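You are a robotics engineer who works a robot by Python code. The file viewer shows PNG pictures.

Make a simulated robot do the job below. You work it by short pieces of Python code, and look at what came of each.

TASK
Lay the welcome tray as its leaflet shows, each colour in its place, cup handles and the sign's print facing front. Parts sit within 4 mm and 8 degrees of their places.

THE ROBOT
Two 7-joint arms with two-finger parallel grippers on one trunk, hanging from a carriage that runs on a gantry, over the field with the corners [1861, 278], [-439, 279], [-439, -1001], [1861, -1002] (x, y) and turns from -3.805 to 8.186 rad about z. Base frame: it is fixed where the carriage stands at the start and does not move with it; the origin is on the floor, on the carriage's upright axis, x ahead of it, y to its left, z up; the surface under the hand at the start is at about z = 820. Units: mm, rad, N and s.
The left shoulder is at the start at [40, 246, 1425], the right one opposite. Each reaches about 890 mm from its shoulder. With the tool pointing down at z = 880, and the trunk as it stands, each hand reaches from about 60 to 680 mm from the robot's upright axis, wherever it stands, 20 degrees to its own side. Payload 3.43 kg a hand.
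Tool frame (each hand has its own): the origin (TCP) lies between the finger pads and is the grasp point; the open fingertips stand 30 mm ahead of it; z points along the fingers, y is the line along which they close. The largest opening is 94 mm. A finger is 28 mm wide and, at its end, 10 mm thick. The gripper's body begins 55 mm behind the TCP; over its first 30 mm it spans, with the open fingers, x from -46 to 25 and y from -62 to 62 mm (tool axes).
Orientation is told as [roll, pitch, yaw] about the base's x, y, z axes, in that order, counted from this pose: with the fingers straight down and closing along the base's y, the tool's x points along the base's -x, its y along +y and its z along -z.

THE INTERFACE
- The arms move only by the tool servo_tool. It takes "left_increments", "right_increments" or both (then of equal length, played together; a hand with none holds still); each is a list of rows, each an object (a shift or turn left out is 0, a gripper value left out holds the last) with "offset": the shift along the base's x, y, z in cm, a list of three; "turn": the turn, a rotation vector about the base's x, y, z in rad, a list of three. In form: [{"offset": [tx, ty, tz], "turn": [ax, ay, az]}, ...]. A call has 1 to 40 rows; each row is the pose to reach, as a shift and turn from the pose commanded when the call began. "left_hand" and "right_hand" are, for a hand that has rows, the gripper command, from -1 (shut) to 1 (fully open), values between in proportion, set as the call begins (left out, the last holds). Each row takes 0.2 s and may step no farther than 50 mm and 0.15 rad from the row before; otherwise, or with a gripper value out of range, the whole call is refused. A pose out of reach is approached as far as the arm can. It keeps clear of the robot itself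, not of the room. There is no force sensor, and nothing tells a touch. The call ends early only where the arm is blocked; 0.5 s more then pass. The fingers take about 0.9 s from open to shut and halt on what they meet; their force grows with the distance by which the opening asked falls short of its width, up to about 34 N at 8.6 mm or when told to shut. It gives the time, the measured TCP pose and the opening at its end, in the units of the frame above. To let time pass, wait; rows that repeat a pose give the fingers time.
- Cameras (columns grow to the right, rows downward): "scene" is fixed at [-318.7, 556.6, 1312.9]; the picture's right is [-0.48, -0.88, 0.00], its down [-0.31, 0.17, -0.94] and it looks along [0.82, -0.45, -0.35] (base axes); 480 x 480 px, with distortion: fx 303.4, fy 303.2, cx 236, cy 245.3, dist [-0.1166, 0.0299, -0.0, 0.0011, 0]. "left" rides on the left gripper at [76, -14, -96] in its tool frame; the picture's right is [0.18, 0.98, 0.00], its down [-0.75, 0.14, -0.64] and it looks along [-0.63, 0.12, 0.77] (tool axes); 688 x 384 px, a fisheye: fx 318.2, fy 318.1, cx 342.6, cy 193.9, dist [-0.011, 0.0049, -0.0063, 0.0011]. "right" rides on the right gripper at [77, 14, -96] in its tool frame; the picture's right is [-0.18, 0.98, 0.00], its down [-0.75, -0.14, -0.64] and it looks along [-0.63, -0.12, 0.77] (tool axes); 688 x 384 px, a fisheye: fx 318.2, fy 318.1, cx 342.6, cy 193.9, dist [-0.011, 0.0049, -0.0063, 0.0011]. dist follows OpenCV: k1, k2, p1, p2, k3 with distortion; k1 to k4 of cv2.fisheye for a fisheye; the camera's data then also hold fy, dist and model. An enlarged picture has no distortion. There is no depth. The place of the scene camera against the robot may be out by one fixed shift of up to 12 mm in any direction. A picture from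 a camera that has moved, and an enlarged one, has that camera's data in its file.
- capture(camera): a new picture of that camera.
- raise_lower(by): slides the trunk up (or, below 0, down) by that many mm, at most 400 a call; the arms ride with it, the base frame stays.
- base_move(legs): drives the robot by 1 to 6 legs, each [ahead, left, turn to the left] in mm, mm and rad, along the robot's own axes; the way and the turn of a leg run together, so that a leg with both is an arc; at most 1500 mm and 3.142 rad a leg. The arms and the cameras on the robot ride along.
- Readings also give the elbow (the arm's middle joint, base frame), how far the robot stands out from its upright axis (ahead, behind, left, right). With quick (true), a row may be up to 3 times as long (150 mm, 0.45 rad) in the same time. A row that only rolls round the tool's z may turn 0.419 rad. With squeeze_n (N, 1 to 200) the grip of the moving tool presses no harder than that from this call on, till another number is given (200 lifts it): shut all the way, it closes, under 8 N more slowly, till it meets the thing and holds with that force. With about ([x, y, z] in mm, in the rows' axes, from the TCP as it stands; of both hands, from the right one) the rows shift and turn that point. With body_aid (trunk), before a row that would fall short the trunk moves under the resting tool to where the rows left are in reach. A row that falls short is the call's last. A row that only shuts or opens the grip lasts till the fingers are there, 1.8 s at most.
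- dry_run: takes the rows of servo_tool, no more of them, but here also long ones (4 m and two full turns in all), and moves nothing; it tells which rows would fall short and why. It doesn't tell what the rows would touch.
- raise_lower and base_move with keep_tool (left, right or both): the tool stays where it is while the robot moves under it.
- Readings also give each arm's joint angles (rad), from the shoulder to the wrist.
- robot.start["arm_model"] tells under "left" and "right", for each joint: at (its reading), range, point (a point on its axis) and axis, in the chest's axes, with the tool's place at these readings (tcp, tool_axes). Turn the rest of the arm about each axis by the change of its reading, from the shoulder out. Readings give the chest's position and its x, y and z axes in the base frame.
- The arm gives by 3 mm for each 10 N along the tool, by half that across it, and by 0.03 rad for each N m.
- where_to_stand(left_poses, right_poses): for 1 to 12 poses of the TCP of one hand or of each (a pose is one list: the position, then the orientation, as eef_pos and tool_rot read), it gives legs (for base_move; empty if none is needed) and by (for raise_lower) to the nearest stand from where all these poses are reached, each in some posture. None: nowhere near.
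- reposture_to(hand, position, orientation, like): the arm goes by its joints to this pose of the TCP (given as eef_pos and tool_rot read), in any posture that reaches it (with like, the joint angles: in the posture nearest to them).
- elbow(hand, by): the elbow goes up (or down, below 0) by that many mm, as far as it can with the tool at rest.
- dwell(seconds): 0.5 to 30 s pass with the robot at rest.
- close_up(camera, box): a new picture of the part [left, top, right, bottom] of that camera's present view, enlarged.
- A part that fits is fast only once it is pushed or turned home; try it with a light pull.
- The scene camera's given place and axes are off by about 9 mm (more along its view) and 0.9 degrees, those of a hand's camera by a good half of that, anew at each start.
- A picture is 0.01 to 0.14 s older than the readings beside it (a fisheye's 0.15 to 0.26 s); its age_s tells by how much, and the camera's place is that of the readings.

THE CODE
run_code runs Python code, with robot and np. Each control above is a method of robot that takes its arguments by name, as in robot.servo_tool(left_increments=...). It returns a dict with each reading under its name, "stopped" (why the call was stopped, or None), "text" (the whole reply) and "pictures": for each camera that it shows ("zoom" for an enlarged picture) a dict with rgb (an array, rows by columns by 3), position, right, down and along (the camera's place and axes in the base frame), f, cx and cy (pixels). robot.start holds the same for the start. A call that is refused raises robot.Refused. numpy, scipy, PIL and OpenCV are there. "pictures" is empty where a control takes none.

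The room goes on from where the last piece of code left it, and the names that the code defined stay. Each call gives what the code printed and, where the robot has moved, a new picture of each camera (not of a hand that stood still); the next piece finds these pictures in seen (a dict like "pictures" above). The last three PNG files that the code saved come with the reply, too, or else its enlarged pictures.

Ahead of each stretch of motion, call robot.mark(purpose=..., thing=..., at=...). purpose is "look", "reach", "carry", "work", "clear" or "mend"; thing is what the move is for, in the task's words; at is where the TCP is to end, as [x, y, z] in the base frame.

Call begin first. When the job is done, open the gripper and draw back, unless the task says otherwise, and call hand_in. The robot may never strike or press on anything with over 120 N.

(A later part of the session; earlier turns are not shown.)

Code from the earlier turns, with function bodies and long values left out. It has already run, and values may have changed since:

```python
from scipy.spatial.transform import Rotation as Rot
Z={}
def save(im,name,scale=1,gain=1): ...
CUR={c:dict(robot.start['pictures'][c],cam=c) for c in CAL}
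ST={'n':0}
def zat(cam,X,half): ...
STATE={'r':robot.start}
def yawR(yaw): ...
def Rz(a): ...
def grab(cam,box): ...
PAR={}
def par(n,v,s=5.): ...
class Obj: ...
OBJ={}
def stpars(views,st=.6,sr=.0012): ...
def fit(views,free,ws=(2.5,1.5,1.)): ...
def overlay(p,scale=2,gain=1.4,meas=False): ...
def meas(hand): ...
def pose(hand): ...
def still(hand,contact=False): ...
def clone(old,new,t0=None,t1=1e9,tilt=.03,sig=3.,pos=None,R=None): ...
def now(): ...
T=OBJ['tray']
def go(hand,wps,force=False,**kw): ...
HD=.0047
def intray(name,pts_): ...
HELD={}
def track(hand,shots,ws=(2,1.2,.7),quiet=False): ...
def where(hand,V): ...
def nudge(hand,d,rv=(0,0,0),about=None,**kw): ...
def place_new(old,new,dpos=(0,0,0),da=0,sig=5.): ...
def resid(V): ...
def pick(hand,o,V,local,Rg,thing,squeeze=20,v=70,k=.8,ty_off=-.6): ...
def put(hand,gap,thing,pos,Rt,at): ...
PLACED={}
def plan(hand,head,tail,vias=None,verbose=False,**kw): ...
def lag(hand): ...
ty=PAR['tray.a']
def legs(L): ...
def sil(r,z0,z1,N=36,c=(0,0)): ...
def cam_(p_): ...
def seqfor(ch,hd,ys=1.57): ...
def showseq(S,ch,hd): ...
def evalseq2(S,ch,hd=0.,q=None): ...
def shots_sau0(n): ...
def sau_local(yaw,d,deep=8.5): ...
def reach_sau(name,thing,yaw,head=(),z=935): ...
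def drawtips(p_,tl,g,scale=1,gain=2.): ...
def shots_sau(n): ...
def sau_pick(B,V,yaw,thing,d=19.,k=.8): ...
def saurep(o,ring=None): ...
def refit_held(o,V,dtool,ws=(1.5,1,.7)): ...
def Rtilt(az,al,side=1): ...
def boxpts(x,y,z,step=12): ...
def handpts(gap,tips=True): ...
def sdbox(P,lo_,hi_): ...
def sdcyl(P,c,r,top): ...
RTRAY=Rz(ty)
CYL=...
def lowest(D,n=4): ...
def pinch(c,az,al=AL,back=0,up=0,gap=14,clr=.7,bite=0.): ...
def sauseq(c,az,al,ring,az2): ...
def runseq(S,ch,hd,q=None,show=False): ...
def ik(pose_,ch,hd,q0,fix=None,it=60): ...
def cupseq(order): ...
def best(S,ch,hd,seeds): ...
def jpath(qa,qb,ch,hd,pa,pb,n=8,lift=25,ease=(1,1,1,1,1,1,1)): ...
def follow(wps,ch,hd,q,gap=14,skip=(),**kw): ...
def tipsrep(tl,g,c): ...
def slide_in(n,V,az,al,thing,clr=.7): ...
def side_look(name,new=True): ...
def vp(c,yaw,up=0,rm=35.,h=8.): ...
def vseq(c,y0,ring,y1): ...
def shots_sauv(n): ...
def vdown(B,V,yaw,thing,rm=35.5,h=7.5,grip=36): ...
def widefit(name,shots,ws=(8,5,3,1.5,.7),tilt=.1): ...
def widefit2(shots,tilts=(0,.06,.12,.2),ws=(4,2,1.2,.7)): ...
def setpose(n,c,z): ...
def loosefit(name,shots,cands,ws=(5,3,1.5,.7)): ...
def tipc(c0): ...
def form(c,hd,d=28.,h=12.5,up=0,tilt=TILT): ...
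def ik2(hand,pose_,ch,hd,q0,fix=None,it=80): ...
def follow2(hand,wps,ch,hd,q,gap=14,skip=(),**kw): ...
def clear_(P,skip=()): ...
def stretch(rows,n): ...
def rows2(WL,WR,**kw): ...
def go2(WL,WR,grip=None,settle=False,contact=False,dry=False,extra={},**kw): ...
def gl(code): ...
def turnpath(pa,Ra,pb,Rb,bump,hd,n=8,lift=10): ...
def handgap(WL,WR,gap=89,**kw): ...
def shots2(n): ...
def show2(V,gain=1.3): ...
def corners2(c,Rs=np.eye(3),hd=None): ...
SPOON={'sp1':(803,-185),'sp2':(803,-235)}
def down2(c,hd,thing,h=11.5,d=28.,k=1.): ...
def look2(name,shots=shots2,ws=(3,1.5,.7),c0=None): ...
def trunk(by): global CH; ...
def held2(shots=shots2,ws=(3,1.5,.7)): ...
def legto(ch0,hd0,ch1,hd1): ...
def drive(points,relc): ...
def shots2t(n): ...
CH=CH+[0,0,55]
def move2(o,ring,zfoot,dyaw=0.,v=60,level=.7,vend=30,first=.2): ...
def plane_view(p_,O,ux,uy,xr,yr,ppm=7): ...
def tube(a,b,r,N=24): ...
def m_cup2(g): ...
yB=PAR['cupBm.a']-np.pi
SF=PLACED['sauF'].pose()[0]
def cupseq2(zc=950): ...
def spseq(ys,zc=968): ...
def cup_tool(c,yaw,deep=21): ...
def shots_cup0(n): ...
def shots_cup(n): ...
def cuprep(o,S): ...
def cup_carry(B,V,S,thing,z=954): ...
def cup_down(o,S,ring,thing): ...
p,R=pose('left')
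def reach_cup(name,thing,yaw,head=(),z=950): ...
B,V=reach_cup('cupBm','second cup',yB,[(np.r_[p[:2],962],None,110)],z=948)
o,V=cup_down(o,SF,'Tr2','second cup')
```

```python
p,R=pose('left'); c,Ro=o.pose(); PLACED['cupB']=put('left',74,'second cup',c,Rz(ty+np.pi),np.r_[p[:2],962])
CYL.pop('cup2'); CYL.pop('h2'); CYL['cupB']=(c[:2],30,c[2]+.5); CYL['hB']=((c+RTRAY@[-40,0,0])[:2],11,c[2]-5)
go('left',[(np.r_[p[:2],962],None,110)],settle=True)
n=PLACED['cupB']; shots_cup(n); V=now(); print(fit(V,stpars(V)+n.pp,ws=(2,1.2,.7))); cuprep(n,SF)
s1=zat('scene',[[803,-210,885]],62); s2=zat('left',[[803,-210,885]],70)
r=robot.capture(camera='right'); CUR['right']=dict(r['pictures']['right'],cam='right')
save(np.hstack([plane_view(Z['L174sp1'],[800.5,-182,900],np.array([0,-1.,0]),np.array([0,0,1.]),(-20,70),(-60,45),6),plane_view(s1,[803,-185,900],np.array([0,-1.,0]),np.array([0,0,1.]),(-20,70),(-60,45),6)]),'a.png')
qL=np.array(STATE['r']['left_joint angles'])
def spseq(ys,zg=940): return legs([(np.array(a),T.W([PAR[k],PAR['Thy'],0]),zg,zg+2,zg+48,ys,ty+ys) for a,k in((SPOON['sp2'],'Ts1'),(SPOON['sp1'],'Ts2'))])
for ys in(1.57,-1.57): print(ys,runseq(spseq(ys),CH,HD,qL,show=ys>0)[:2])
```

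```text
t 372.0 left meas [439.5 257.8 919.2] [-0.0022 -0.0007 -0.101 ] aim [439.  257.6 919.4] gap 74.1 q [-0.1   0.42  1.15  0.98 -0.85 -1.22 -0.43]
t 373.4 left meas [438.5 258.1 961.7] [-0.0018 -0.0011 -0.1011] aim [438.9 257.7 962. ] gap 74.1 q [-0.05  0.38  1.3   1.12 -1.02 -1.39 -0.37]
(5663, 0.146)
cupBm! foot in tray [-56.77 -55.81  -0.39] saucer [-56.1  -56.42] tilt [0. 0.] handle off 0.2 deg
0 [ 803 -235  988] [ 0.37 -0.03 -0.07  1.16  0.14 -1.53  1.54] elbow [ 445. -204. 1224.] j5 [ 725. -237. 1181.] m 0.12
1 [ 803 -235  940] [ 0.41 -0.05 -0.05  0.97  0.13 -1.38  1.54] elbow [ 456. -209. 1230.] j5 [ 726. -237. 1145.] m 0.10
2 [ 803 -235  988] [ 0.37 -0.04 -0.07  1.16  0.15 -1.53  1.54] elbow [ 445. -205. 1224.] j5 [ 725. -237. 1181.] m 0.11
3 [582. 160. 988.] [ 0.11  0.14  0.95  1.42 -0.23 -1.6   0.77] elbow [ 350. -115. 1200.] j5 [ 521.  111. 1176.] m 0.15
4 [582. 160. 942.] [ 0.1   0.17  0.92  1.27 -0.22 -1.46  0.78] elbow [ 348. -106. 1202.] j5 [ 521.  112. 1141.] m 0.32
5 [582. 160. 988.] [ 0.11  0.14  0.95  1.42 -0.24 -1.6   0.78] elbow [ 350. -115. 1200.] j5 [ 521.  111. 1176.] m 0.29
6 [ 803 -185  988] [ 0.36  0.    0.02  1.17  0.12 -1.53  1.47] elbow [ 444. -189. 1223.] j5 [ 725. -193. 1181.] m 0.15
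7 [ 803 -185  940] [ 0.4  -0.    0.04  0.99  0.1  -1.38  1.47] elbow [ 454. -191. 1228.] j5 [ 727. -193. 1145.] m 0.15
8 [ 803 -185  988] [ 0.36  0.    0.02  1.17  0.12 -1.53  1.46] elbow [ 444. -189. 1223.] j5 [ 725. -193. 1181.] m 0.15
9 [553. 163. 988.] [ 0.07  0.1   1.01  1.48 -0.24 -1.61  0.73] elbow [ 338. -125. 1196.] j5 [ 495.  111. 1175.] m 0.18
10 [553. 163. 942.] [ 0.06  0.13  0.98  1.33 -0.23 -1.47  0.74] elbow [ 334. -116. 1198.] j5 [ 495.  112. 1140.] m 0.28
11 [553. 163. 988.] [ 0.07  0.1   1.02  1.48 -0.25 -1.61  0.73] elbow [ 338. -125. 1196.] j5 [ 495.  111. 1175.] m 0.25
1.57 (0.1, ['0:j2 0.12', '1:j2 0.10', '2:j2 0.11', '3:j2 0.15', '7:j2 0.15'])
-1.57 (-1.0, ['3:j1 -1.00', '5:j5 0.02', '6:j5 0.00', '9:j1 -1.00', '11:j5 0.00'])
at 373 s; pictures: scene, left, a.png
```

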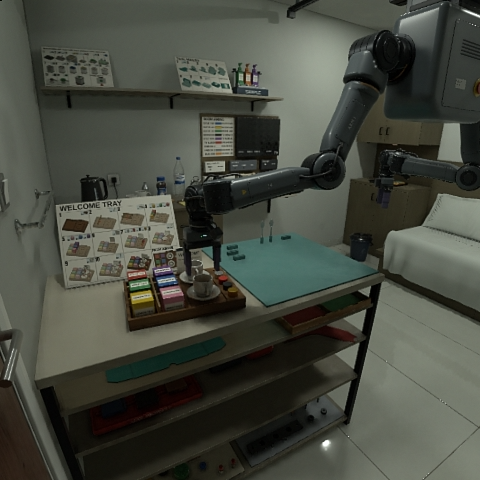

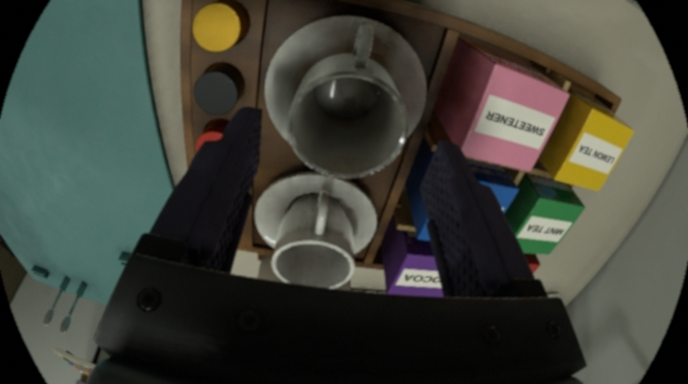

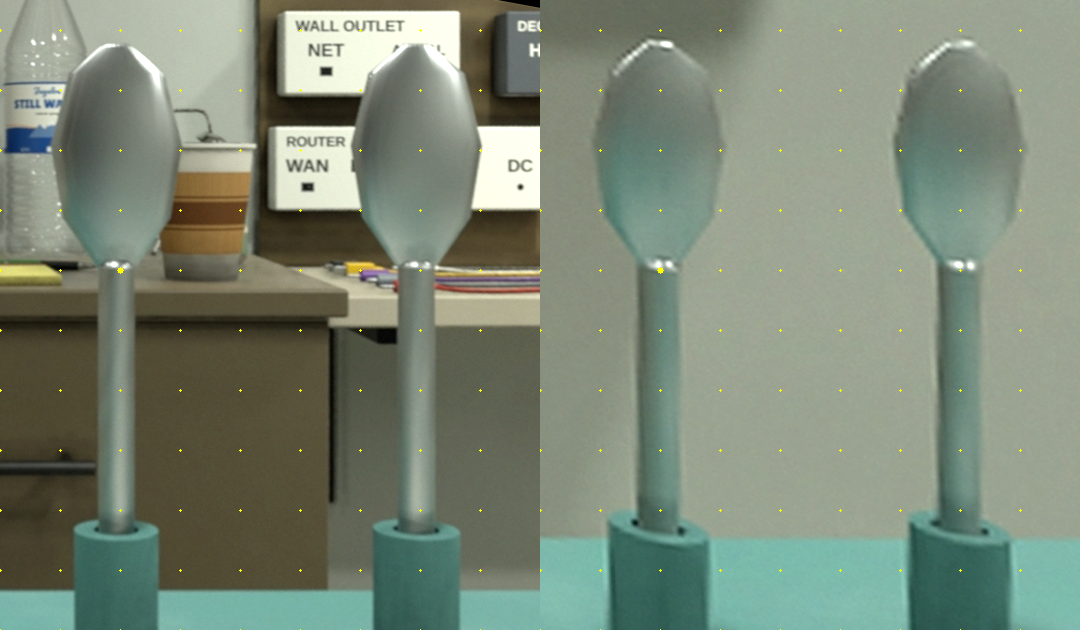

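```python
for k_,v in dict(Sr=2.95,SpL=74.5).items(): par(k_,v,.3 if k_=='Sr' else 3)
BOWL=[(3.3,.5),(8.7,8.5),(10.65,18.5),(8.2,30),(2.6,36.2)]
def m_spoon(g):
    r,L=g('Sr'),g('SpL'); E=sil(r,-L+3,-1.5,24)+[('c',[0,0,-L+.8],r-.2)]
    for s in(-1,1):
        for a,b in zip(BOWL[:-1],BOWL[1:]): E.append(('s',[0,s*a[0],a[1]],[0,s*b[0],b[1]],[0,1,0,.7]))
    return [('cyl',r-.5,-L+1,0)],E
def m_holder(g):
    return [('cyl',6.6,-29,-.3)],[('c',[0,0,0],7.)]+sil(7.,-27,-1,24)
t_=ST['n']
for k_,c in SPOON.items():
    Obj(k_,m_spoon,[c[0],c[1],901.5],0,t_,1e9,.02,2.); n=Obj('H'+k_,m_holder,[c[0],c[1],856.5],0,t_,1e9,0,2.); n.pp=n.pp[:3]
def sp_tool(o,yaw,zg): return o.W([0,0,zg])-yawR(yaw)@[0,-.5,0],yawR(yaw)
def shots_sp0(n):
    zat('left',[n.W([0,0,-20])],30); zat('left',[n.W([0,0,20])],22); zat('scene',[n.W([0,0,-10])],55)
def reach_spoon(name,thing,head=(),z=992):
    tg,Rg=sp_tool(OBJ[name],np.pi/2,24); kw=dict(blend=20,w=.7)
    wps=plan('left',list(head),[(np.r_[tg[:2],z],Rg),(np.r_[tg[:2],977],None,50),(tg,None,60)],vias=[0,-40,40,-80,80],**kw)[:-1]
    rows,s,D=follow2('left',wps,CH,HD,np.array(STATE['r']['left_joint angles']),gap=STATE['r']['left_finger_gap'],**kw); print(np.round(s[-1],2),lowest(D,4)); assert min(D.values())>3.5
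    robot.mark(purpose='reach',thing=thing,at=list(map(float,tg)))
    go('left',wps,grip=20,settle=True,**kw)
    n=OBJ[name]; shots_sp0(n); V=now(); fr=[p_ for k_ in SPOON for p_ in OBJ[k_].pp+OBJ['H'+k_].pp]; r=fit(V,stpars(V)+fr,ws=(3,2,1,.6)); resid(V); where('left',V)
    print(r,np.round(n.pose()[0],2),np.round(n.pose()[1][:2,2],3),'yaw %.3f'%PAR[name+'.a'],'holder',np.round(OBJ['H'+name].pose()[0],2))
    save(np.hstack([overlay(V[0],.75,1.5)[:516,:516],overlay(V[1],.75,1.5)[:516,:516],overlay(V[2],516/480,1.5)[:516,:516]]),'a.png'); return n,V
B,V=reach_spoon('sp2','first spoon')
```

```text
way 0 200
[ 0.37 -0.04 -0.07  1.12  0.14 -1.5   1.55  0.  ] [('sp1', 17.0), ('sp2', 21.5), ('cupB', 22.6), ('hA', 33.7)]
t 377.9 left meas [ 802.9 -233.5  975.8] [-0.0002  0.0024  1.5691] aim [ 802.6 -234.8  976.8] gap 20.3 q [ 0.38 -0.04 -0.06  1.12  0.19 -1.49  1.49]
{'Hsp1': (57, 0.13), 'Hsp2': (103, 0.04), 'sp1': (122, 0.1), 'sp2': (217, 0.12)}
seen-aim [-0.09  1.08 -1.4 ] [-0.0019 -0.0002 -0.0018]
(499, 0.095) [ 803.25 -234.9   900.91] [-0.023  0.015] yaw -0.058 holder [ 803.79 -235.26  856.75]
at 378 s; pictures: scene, left, a.png
```

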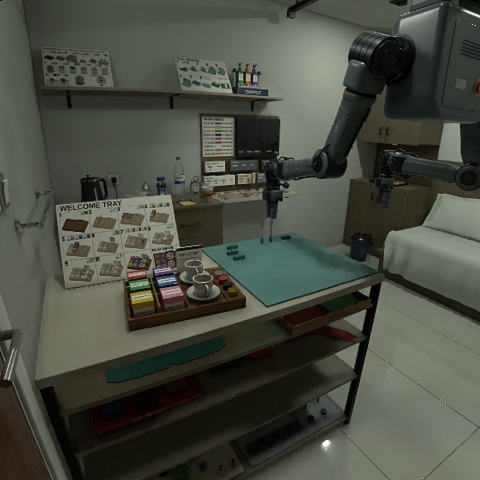

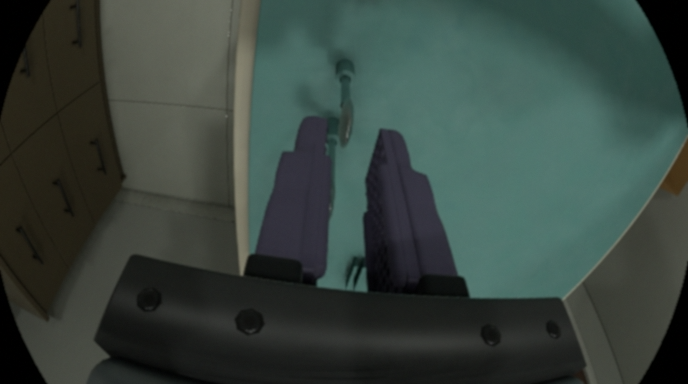

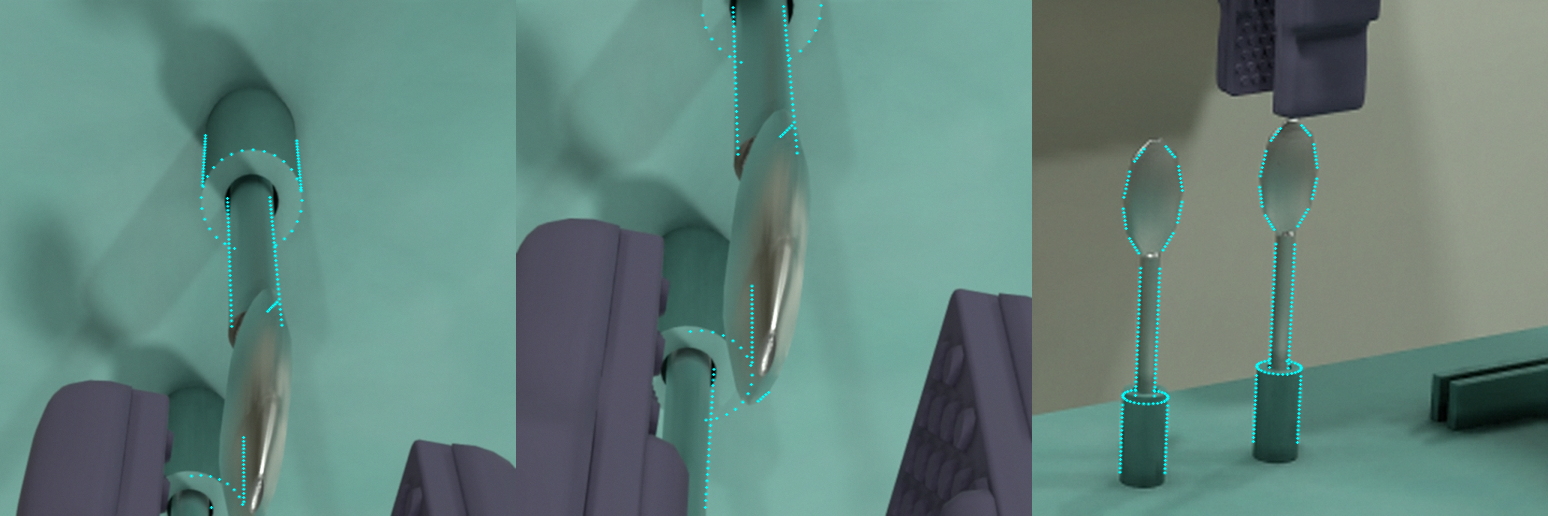

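```python
def shots_sp(n):
    b=n.W([0,0,-PAR['SpL']]); zat('left',[b+[0,0,6]],22); zat('left',[n.W([0,0,-25])],42); grab('left',[150,0,540,200]); zat('scene',[T.W([20,-100,10])],120); zat('scene',[n.W([0,0,-35])],55); zat('scene',[b+[0,0,8]],30)
def sprep(o,hole):
    b,t=intray(o.name,[[0,0,-PAR['SpL']],[0,0,0]]); print(o.name,'end',np.round(b,2),'neck',np.round(t,2),'hole',round(PAR[hole],2),round(PAR['Thy'],2),'L %.2f'%PAR['SpL'])
def sp_show(V): save(np.hstack([overlay(V[0],.75,1.8)[:516,:516],overlay(V[1],.75,1.8)[:516,:516],overlay(V[4],516/480,1.6)[:516,:516],]),'a.png')
def sp_pick(B,V,thing):
    Hc=OBJ['H'+B.name].pose()[0]; bc=B.W([0,0,18.5]); tgt=np.r_[Hc[0],(Hc[1]+bc[1])/2,B.pose()[0][2]+40]; c,Rb=B.pose()
    pick('left',B,V,Rb.T@(tgt-c),yawR(np.pi/2),thing,squeeze=15,ty_off=-.5,v=60)
    g=STATE['r']['left_finger_gap']; assert 2.5<g<9,g
sp_pick(B,V,'first spoon')
p,R=pose('left'); tp=T.W([PAR['Ts1'],PAR['Thy'],PAR['SpL']+40+8])-yawR(ty+np.pi/2)@[0,-.5,0]
robot.mark(purpose='carry',thing='first spoon',at=list(map(float,tp-[0,0,32])))
go('left',[(p+[0,0,10],None,25),(p+[0,0,30],None,45),(p+[0,0,46],None,60)],blend=10,settle=True,contact=True)
name,rel=HELD['left']; HELD['left']=(name,(np.array([0,-.5,40.]),pose('left')[1].T@Rz(0.)))
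def shots_sp1(n):
    b=n.W([0,0,-PAR['SpL']]); zat('left',[b+[0,0,6]],22); zat('left',[n.W([0,0,-25])],42); zat('scene',[n.W([0,0,-35])],55); zat('scene',[b+[0,0,0]],35); zat('scene',[n.W([0,0,-25])],75)
o,V=track('left',shots_sp1,ws=(4,2,1,.6)); print(fit(V,stpars(V)+o.pp+['SpL'],ws=(4,2,1,.6)),PAR['SpL']); resid(V); sp_show(V)
```

```text
t 379.6 left meas [ 803.7 -235.5  942.6] [0.0001 0.0024 1.5693] aim [ 803.3 -235.8  942. ] gap 20.3 q [ 0.4  -0.06 -0.04  0.98  0.18 -1.39  1.49]
t 381.0 left meas [ 803.6 -235.5  942.5] [0.0003 0.0024 1.5694] aim [ 803.3 -235.8  942. ] gap 5.4 q [ 0.4  -0.06 -0.04  0.98  0.18 -1.39  1.49]
t 383.5 left meas [ 803.3 -235.7  988.9] [0.     0.0019 1.57  ] aim [ 803.3 -235.8  988. ] gap 5.4 q [ 0.38 -0.04 -0.08  1.15  0.22 -1.53  1.48]
(1070, 0.063) in hand [-1.   -0.43 41.82] slip [-1.    0.07  1.82] [ 0.009  -0.0003  0.0898] stn [-0.05  0.06 -0.03]
(1078, 0.055) 73.82350592007167
{'Hsp2': (237, 0.05), 'sp2~260': (468, 0.04), 'Hsp1': (95, 0.11), 'sp1': (278, 0.09)}
at 383 s; pictures: scene, left, a.png
```

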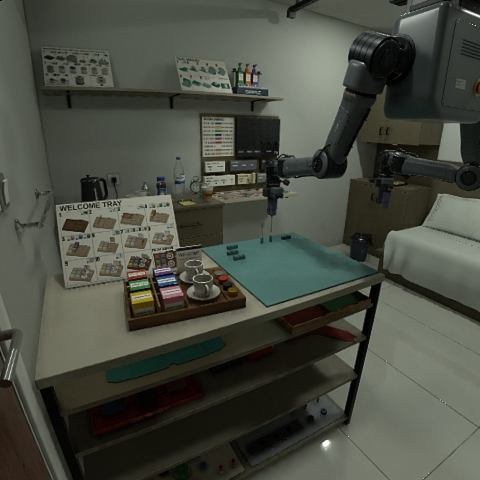

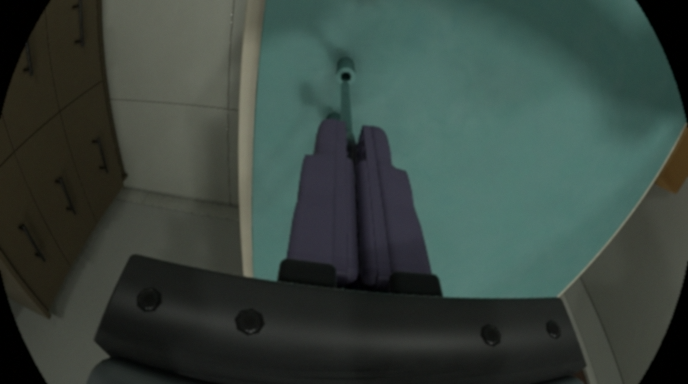

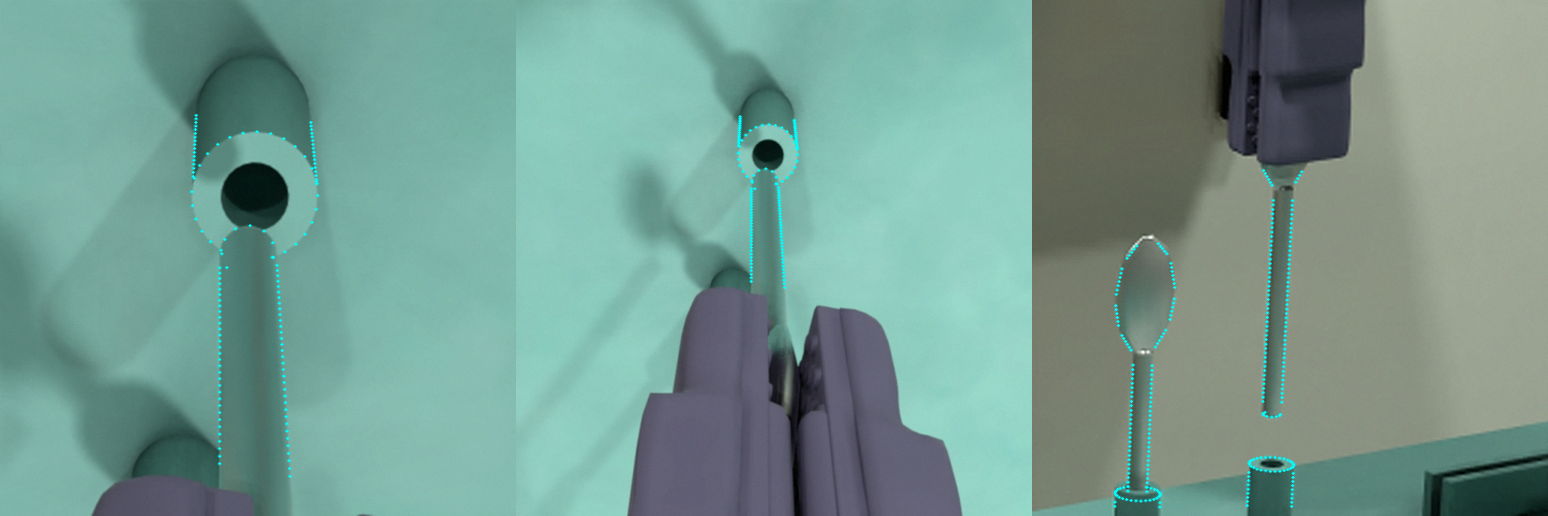

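```python
print(pose('left'), meas('left'))
print(SPOON, HELD)
```

```text
(array([ 803.26834606, -235.81026621,  988.02641327]), array([[ 0.00071181, -0.99999975,  0.00001451],
       [-0.99999945, -0.0007118 ,  0.0007658 ],
       [-0.00076579, -0.00001506, -0.99999971]])) (array([ 803.31071875, -235.74648014,  988.89619522]), array([[-0.00075015, -0.99999972, -0.0000377 ],
       [-0.9999979 ,  0.00075023, -0.00190769],
       [ 0.00190772,  0.00003627, -0.99999818]]))
{'sp1': (803, -185), 'sp2': (803, -235)} {'left': ('sp2~260', (array([-0.99753882, -0.42648075, 41.82254606]), array([[ 0.09036485, -0.99590835, -0.00086752],
       [-0.99586878, -0.090369  ,  0.00887835],
       [-0.00892042,  0.00006165, -0.99996021]])))}
at 383 s; pictures: none, as the robot has not moved
```

```python
name,rel=HELD['left']
endt=rel[0]+rel[1]@np.array([0,0,-PAR['SpL']]); print('end in tool',endt)
Rg=yawR(ty+np.pi/2)
hole=T.W([PAR['Ts1'],PAR['Thy'],0]); print(hole, T.W([PAR['Ts2'],PAR['Thy'],0]))
tg=hole+[0,0,7]-Rg@endt; print(tg)
print(CYL)
```

```text
end in tool [ -0.93349513  -1.08191175 115.64311457]
[581.67695872 160.40690687 854.63625295] [552.85309337 163.45992009 854.63625295]
[580.50273989 159.59256275 977.27936752]
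{'sauB': (array([551.85299107, 243.04410661]), 50, 866.3), 'sauF': (array([440.19679845, 257.24698196]), 50, 866.4), 'cupA': (array([551.36678368, 243.73959533]), 30, np.float64(911.0381111116135)), 'hA': (array([511.58929255, 247.95281258]), 11, np.float64(905.5381111116135)), 'cupB': (array([439.29449973, 257.93423405]), 30, np.float64(911.0428689688661)), 'hB': (array([399.5170086 , 262.14745129]), 11, np.float64(905.5428689688661))}
at 383 s; pictures: none, as the robot has not moved
```

```python
kw=dict(blend=20,w=.6)
wps=plan('left',[],[(np.r_[tg[:2],988.],Rg),(tg,None,50)],vias=[30,0,60],**kw)
rows,s,D=follow2('left',wps,CH,HD,np.array(STATE['r']['left_joint angles']),gap=6,skip=('sp2',),**kw)
print(len(rows),np.round(s[-1],2),lowest(D,5))
# the held spoon's clearance
p0,R0_=pose('left'); Dm={}
for i in range(len(rows)-1):
    for f in np.linspace(0,1,6):
        off=(1-f)*np.array(rows[i]['offset'])+f*np.array(rows[i+1]['offset']); tr=(1-f)*np.array(rows[i]['turn'])+f*np.array(rows[i+1]['turn'])
        p=p0+off*10; R=Rot.from_rotvec(tr).as_matrix()@R0_
        P=np.array([p+R@(rel[0]+rel[1]@np.array([0,0,-z])) for z in np.linspace(0,74,12)])
        for k,v in clear_(P,('sp2',)).items(): Dm[k]=min(Dm.get(k,1e9),v)
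print(lowest(Dm,6)); print([np.round(w_[0]) for w_ in wps])
```

```text
way 0 200
15 [ 0.1   0.14  0.93  1.4  -0.15 -1.57  0.71  0.  ] [('sp1', 19.8), ('sign', 24.6), ('cupA', 54.7), ('leaflet', 70.3), ('pots', 79.2)]
[('trayR', 5.6), ('floor', 11.7), ('holders', 13.4), ('sp1', 14.3), ('trayB', 16.4), ('mat', 33.4)]
[array([581., 160., 988.]), array([581., 160., 977.])]
at 383 s; pictures: scene
```

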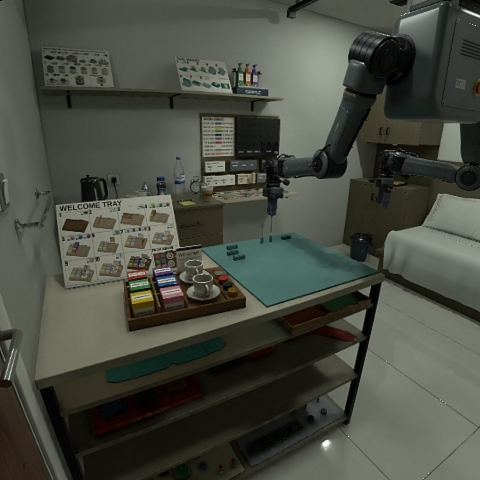

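```python
robot.mark(purpose='carry',thing='first spoon',at=list(map(float,tg-[0,0,30])))
go('left',wps,settle=True,**kw)
o,V=track('left',shots_sp,ws=(4,2,1,.6)); resid(V); sprep(o,'Ts1'); sp_show(V)
```

```text
t 387.2 left meas [579.4 158.  979.5] [0.004  0.0001 1.4657] aim [580.3 159.4 977.5] gap 5.4 q [ 0.1   0.13  0.92  1.41 -0.09 -1.58  0.66]
(4053, 0.122) in hand [-0.93 -0.34 42.46] slip [0.07 0.09 0.64] [ 0.0005 -0.0023 -0.011 ] stn [ 0.99  0.   -0.28]
{'sp2~262': (468, 0.06), 'tray': (2138, 0.13), 'sauB!': (158, 0.15), 'sign!': (256, 0.15), 'black!': (17, 0.21), 'cupBm!': (299, 0.11), 'pink!': (165, 0.1), 'sauF!': (210, 0.15), 'ypot!': (16, 0.14), 'blue!': (62, 0.08), 'cupAm!': (195, 0.12), 'rpot!': (28, 0.07), 'sh1!': (4, 0.05), 'sh2!': (5, 0.06), 'silver!': (32, 0.22)}
sp2~262 end [  92.94 -139.57    8.99] neck [  92.47 -139.53   82.81] hole 94.79 -137.82 L 73.82
at 387 s; pictures: scene, left, a.png
```

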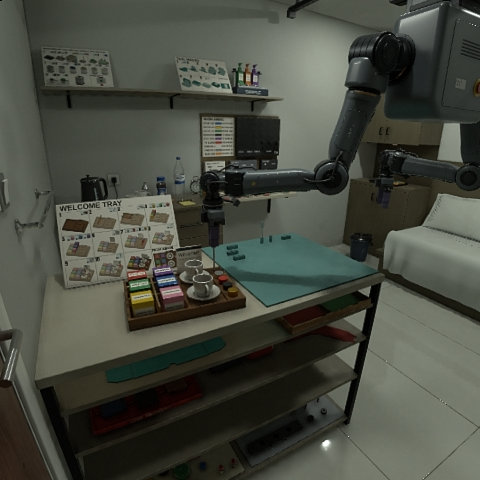

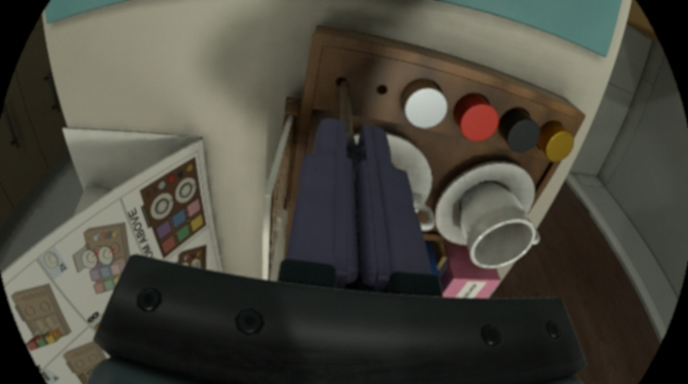

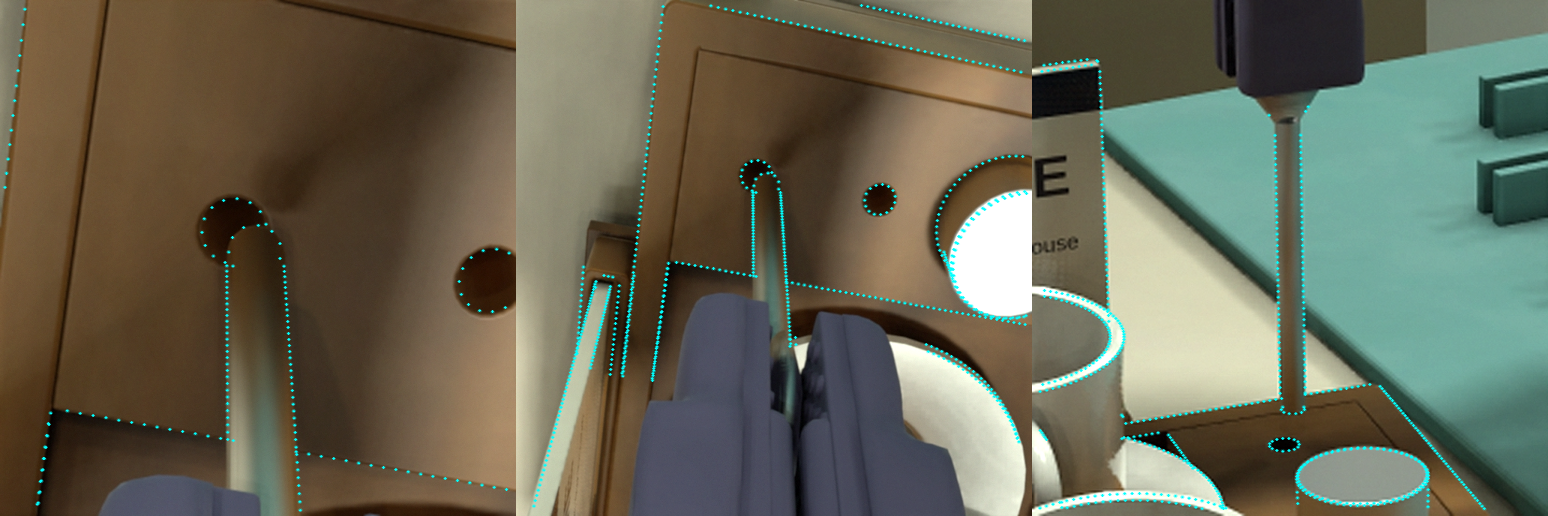

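```python
nudge('left',[1.85,1.75,-6.3],v=20)
o,V=track('left',shots_sp,ws=(3,2,1,.6)); sprep(o,'Ts1'); sp_show(V)
```

```text
t 388.5 left meas [583.4 160.1 971.9] [ 0.0049 -0.0002  1.4655] aim [582.4 161.  971.2] gap 5.4 q [ 0.1   0.14  0.91  1.37 -0.08 -1.56  0.66]
(3814, 0.12) in hand [-0.61 -0.45 42.34] slip [ 0.32 -0.11 -0.13] [-0.002  -0.0028 -0.0134] stn [1.49 0.11 0.18]
sp2~264 end [  95.9  -136.83    0.98] neck [  95.76 -137.01   74.8 ] hole 94.79 -137.82 L 73.82
at 389 s; pictures: scene, left, a.png
```

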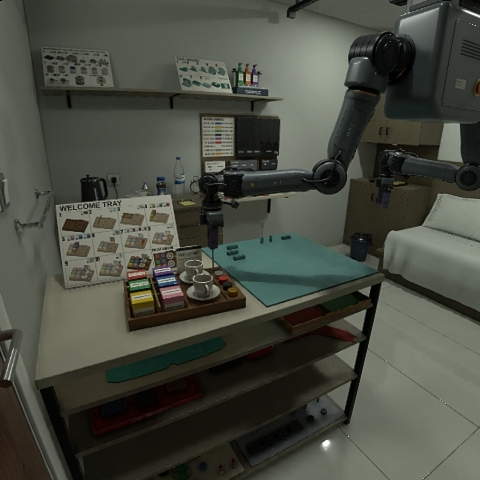

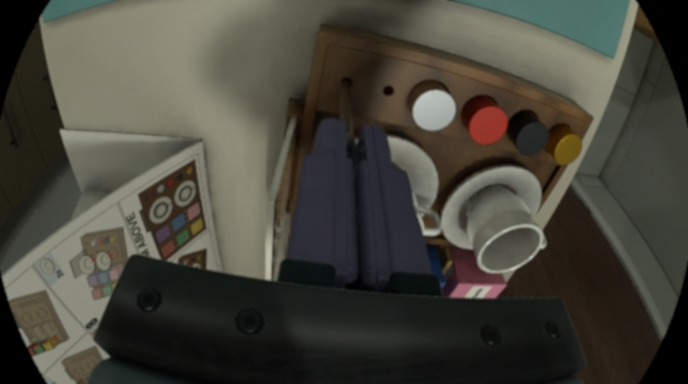

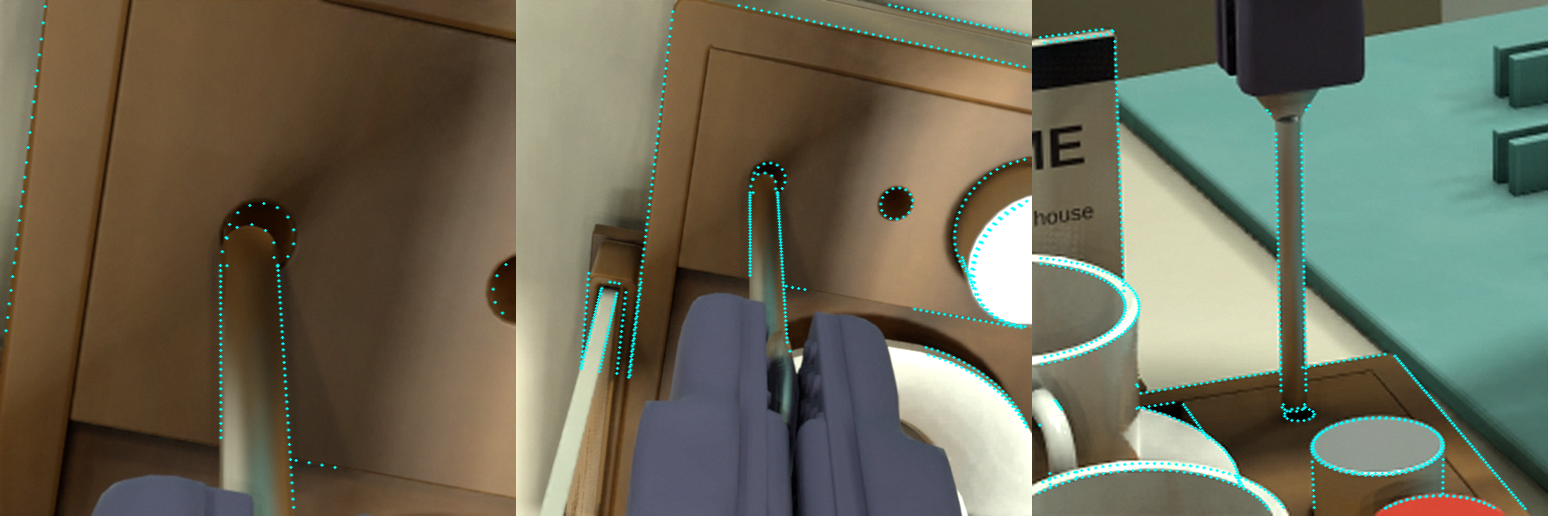

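```python
nudge('left',[-1.0,-.9,0],v=10)
o,V=track('left',shots_sp,ws=(3,2,1,.6)); sprep(o,'Ts1'); sp_show(V)
```

```text
t 389.5 left meas [581.8 159.8 970.9] [0.0049 0.0012 1.4656] aim [581.3 160.2 971.2] gap 5.4 q [ 0.1   0.14  0.91  1.38 -0.08 -1.56  0.66]
(3887, 0.121) in hand [-0.66 -0.45 42.49] slip [-0.05 -0.    0.15] [-0.0012 -0.0007 -0.0116] stn [ 0.19  0.33 -0.67]
sp2~266 end [  95.28 -137.82    0.86] neck [  95.14 -138.01   74.68] hole 94.79 -137.82 L 73.82
at 390 s; pictures: scene, a.png
```

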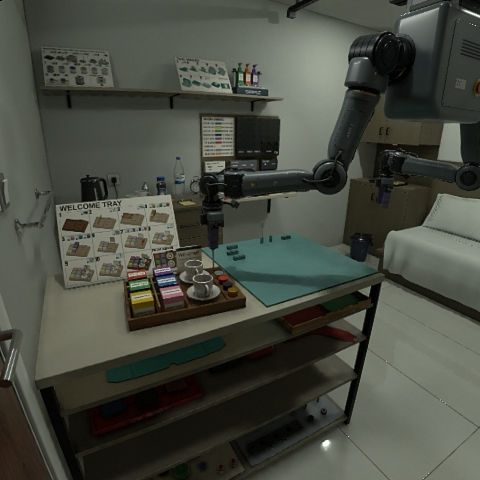

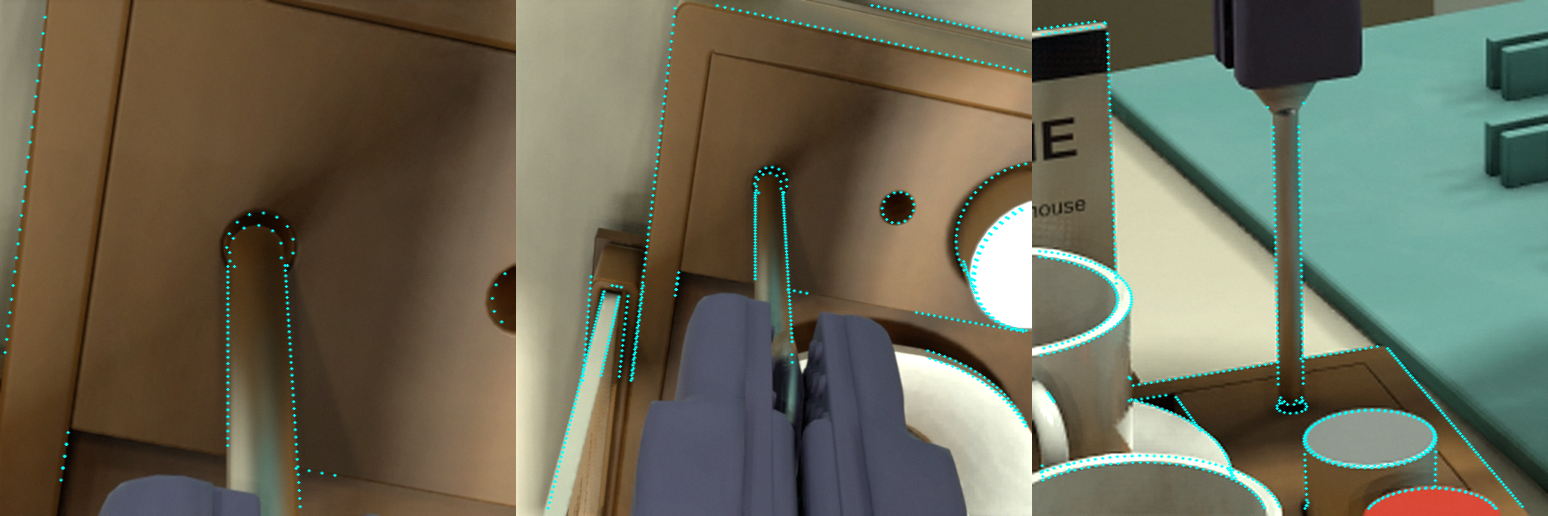

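```python
def shots_sp2(n,hole):
    h=T.W([PAR[hole],PAR['Thy'],0]); zat('left',[h+[0,0,3]],22); zat('left',[n.W([0,0,-25])],42); grab('left',[150,0,540,200]); zat('scene',[T.W([20,-100,10])],120); zat('scene',[n.W([0,0,-25])],55); zat('scene',[h+[0,0,10]],30)
nudge('left',[-.3,0,-7],v=12)
o,V=track('left',lambda n:shots_sp2(n,'Ts1'),ws=(3,2,1,.6)); sprep(o,'Ts1'); sp_show(V)
```

```text
t 391.3 left meas [580.8 161.  964.2] [0.0048 0.0021 1.4647] aim [581.  160.2 964.2] gap 5.4 q [ 0.1   0.15  0.92  1.35 -0.08 -1.53  0.66]
(3762, 0.124) in hand [-0.62 -0.55 42.76] slip [ 0.04 -0.1   0.28] [-0.002   0.0057 -0.0095] stn [ 0.59  0.59 -0.39]
sp2~268 end [  94.55 -137.22   -6.79] neck [  94.5  -136.88   67.03] hole 94.79 -137.82 L 73.82
at 391 s; pictures: scene, left, a.png
```

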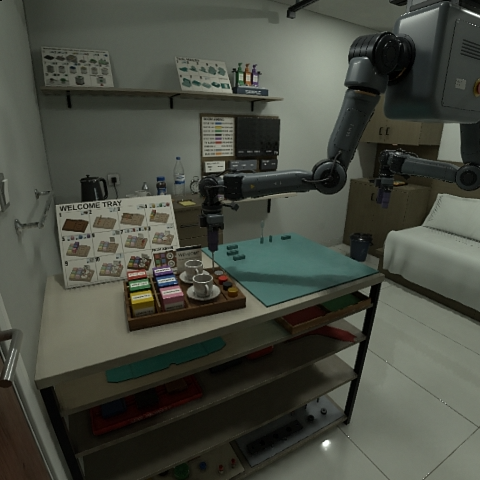

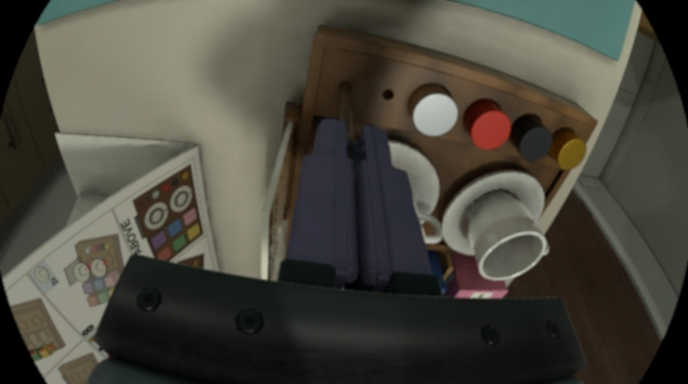

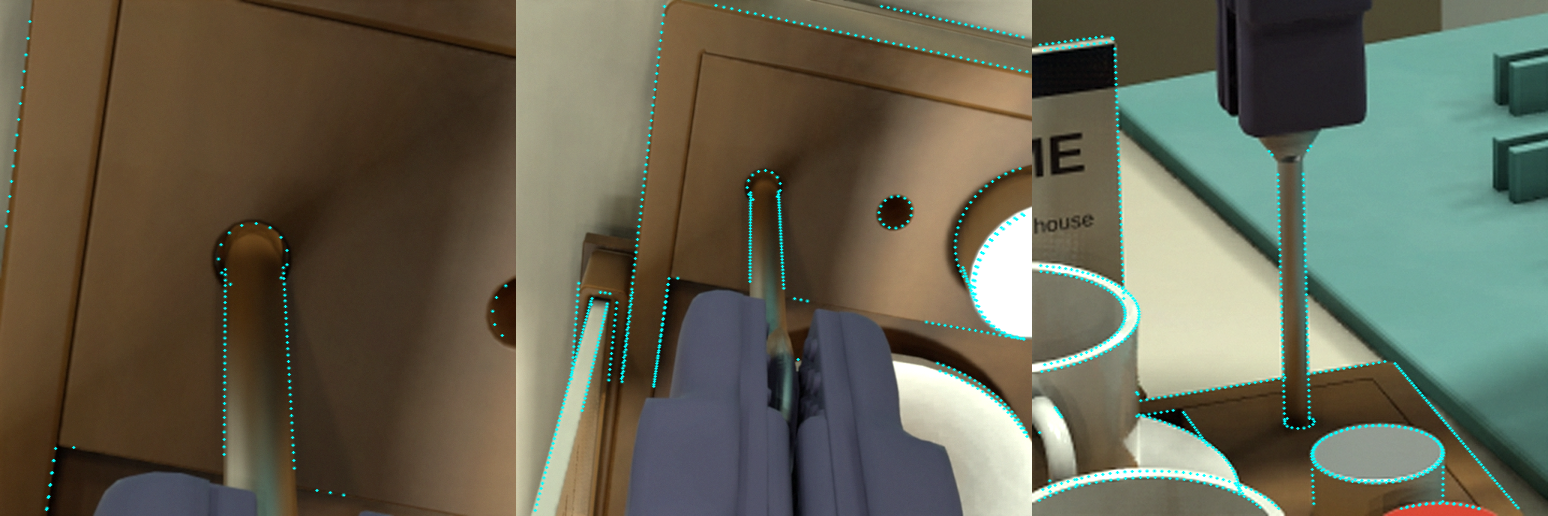

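```python
nudge('left',[.1,-.7,-17],v=18)
o,V=track('left',lambda n:shots_sp2(n,'Ts1'),ws=(3,2,1,.6)); sprep(o,'Ts1'); sp_show(V); print(lag('left') if callable(lag) else '')
```

```text
t 393.4 left meas [580.6 159.4 946.8] [0.0055 0.0018 1.4658] aim [581.  159.5 947.2] gap 5.4 q [ 0.1   0.16  0.92  1.3  -0.16 -1.48  0.74]
(3623, 0.124) in hand [-0.94 -0.19 42.61] slip [-0.31  0.36 -0.15] [ 0.0067  0.0007 -0.0072] stn [0.01 0.43 0.02]
sp2~270 end [  94.63 -138.26  -23.68] neck [  94.15 -137.94   50.14] hole 94.79 -137.82 L 73.82
(array([-0.06837406,  0.07106708,  0.17359481]), array([-0.00263224,  0.00419681, -0.00161126]))
at 393 s; pictures: scene, left, a.png
```

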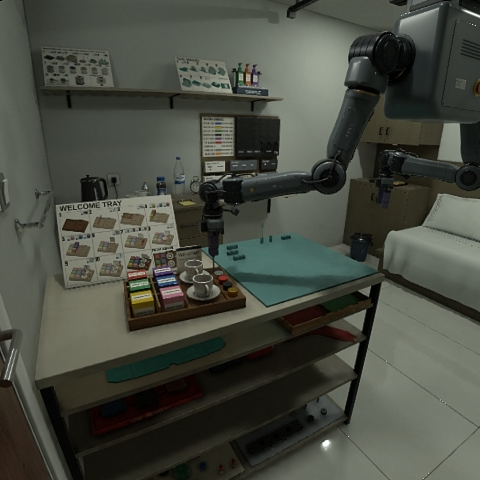

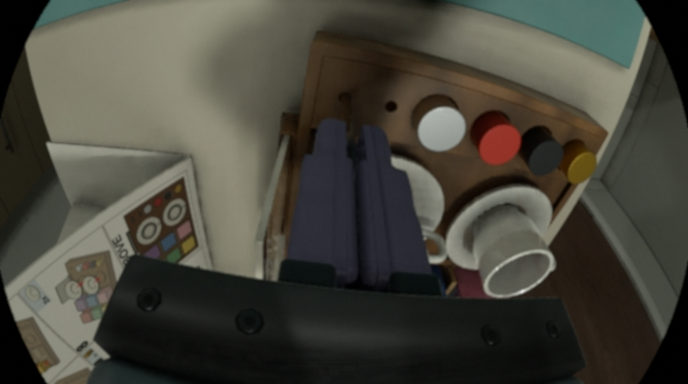

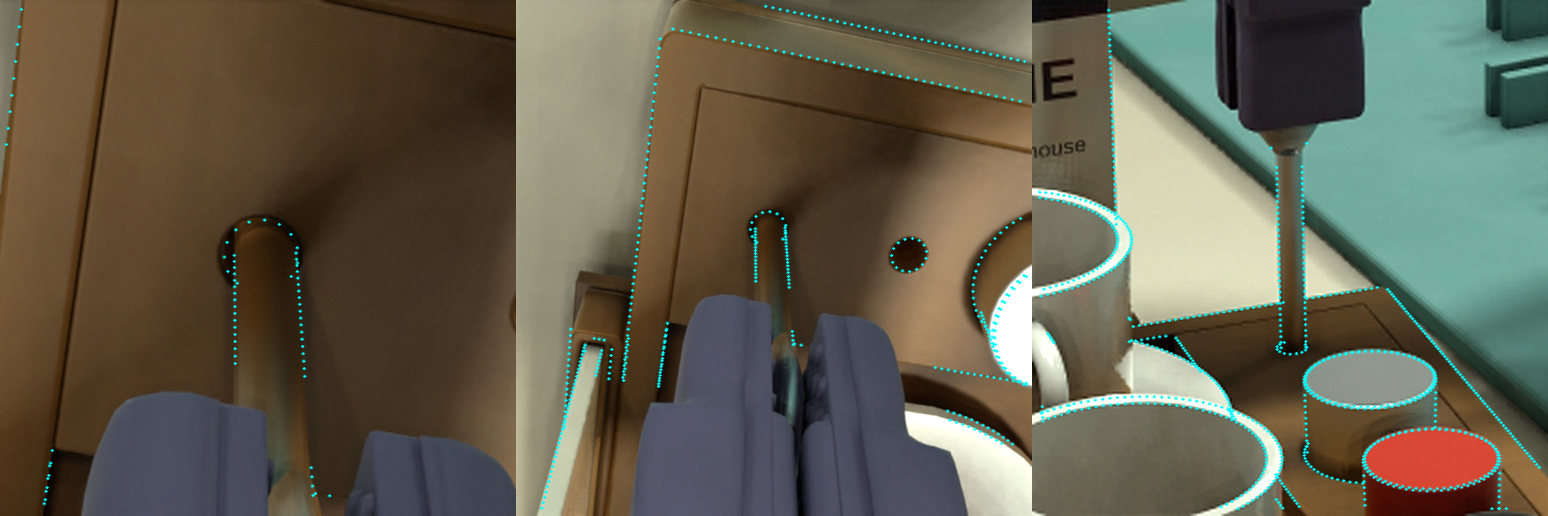

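```python
nudge('left',[.35,.1,-2.5],v=10)
o,V=track('left',lambda n:shots_sp2(n,'Ts1'),ws=(3,2,1,.6)); sprep(o,'Ts1'); sp_show(V); print(lag('left'))
print(np.round(RTRAY.T@o.pose()[1],3))
```

```text
t 394.6 left meas [581.  159.4 945.7] [ 0.0047 -0.0001  1.4659] aim [581.4 159.6 944.7] gap 5.4 q [ 0.1   0.16  0.91  1.28 -0.16 -1.48  0.74]
(3586, 0.122) in hand [-0.89 -0.81 43.11] slip [ 0.05 -0.62  0.5 ] [-0.0166 -0.0045 -0.0036] stn [-0.31  0.28  0.68]
sp2~272 end [  94.97 -137.38  -25.8 ] neck [  95.61 -137.5    48.02] hole 94.79 -137.82 L 73.82
(array([0.38408023, 0.35559721, 1.05678595]), array([-0.00141325,  0.0025535 , -0.00243396]))
[[ 0.999  0.037  0.009]
 [-0.037  0.999 -0.002]
 [-0.009  0.001  1.   ]]
at 395 s; pictures: scene, a.png
```

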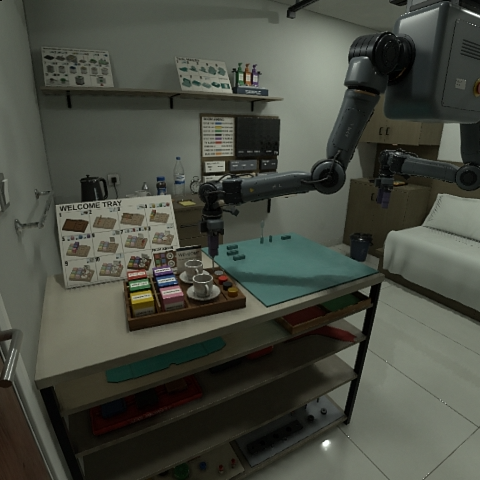

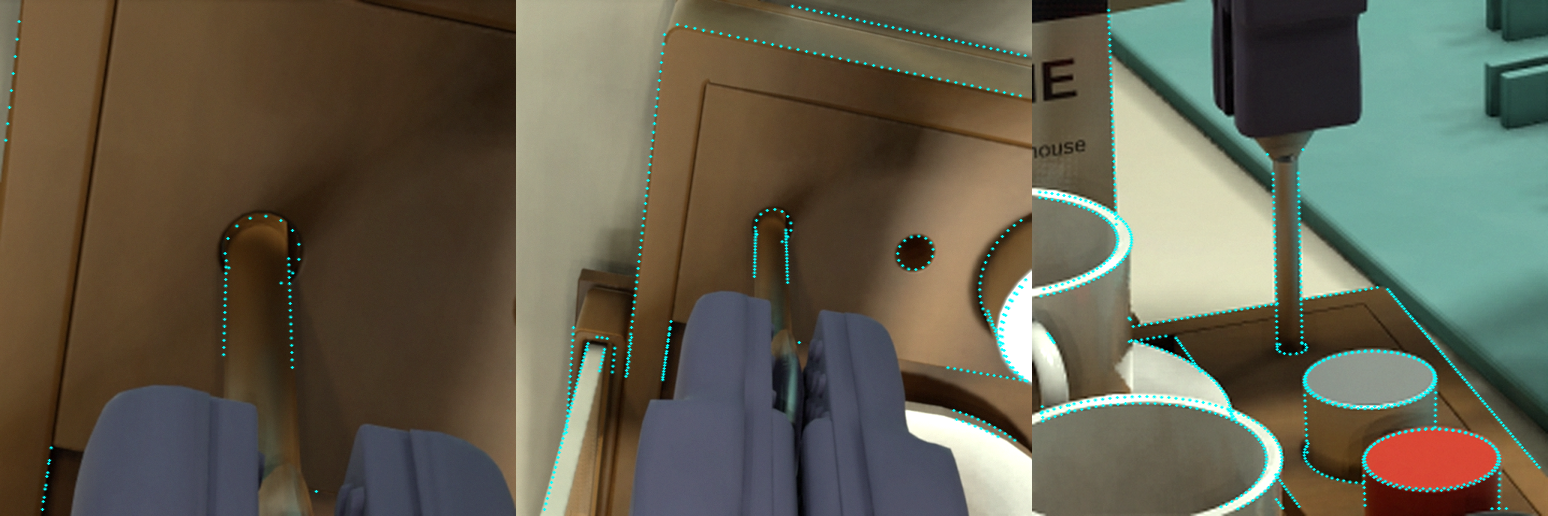

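```python
p_,R_=pose('left')
S1=put('left',20,'first spoon',o.pose()[0],o.pose()[1],at=p_+[0,0,50])
still('left',True)
def shots_sp3(n,hole):
    h=T.W([PAR[hole],PAR['Thy'],0]); zat('left',[h+[0,0,3]],22); zat('left',[n.W([0,0,-10])],42); grab('left',[150,0,540,200]); zat('scene',[T.W([20,-100,10])],120); zat('scene',[n.W([0,0,-10])],55); zat('scene',[h+[0,0,10]],30)
S1=clone(o.name,'sp2!!',pos=o.pose()[0],R=o.pose()[1],sig=3) if False else S1
shots_sp3(S1,'Ts1'); V=now(); r=fit(V,stpars(V)+S1.pp,ws=(3,2,1,.6)); print(r,S1.pp); sprep(S1,'Ts1'); sp_show(V)
```

```text
t 395.3 left meas [581.  159.4 945.7] [ 0.0047 -0.0001  1.4659] aim [581.4 159.6 944.7] gap 20.3 q [ 0.1   0.16  0.91  1.28 -0.16 -1.48  0.74]
t 395.8 left meas [581.  159.4 945.7] [ 0.0047 -0.0001  1.466 ] aim [581.4 159.6 944.7] gap 20.3 q [ 0.1   0.16  0.91  1.28 -0.16 -1.48  0.74]
(3530, 0.127) ['sp2!.x', 'sp2!.y', 'sp2!.z', 'sp2!.a']
sp2! end [  95.81 -138.28  -21.88] neck [  95.81 -138.28   51.94] hole 94.79 -137.82 L 73.82
at 396 s; pictures: scene, left, a.png
```

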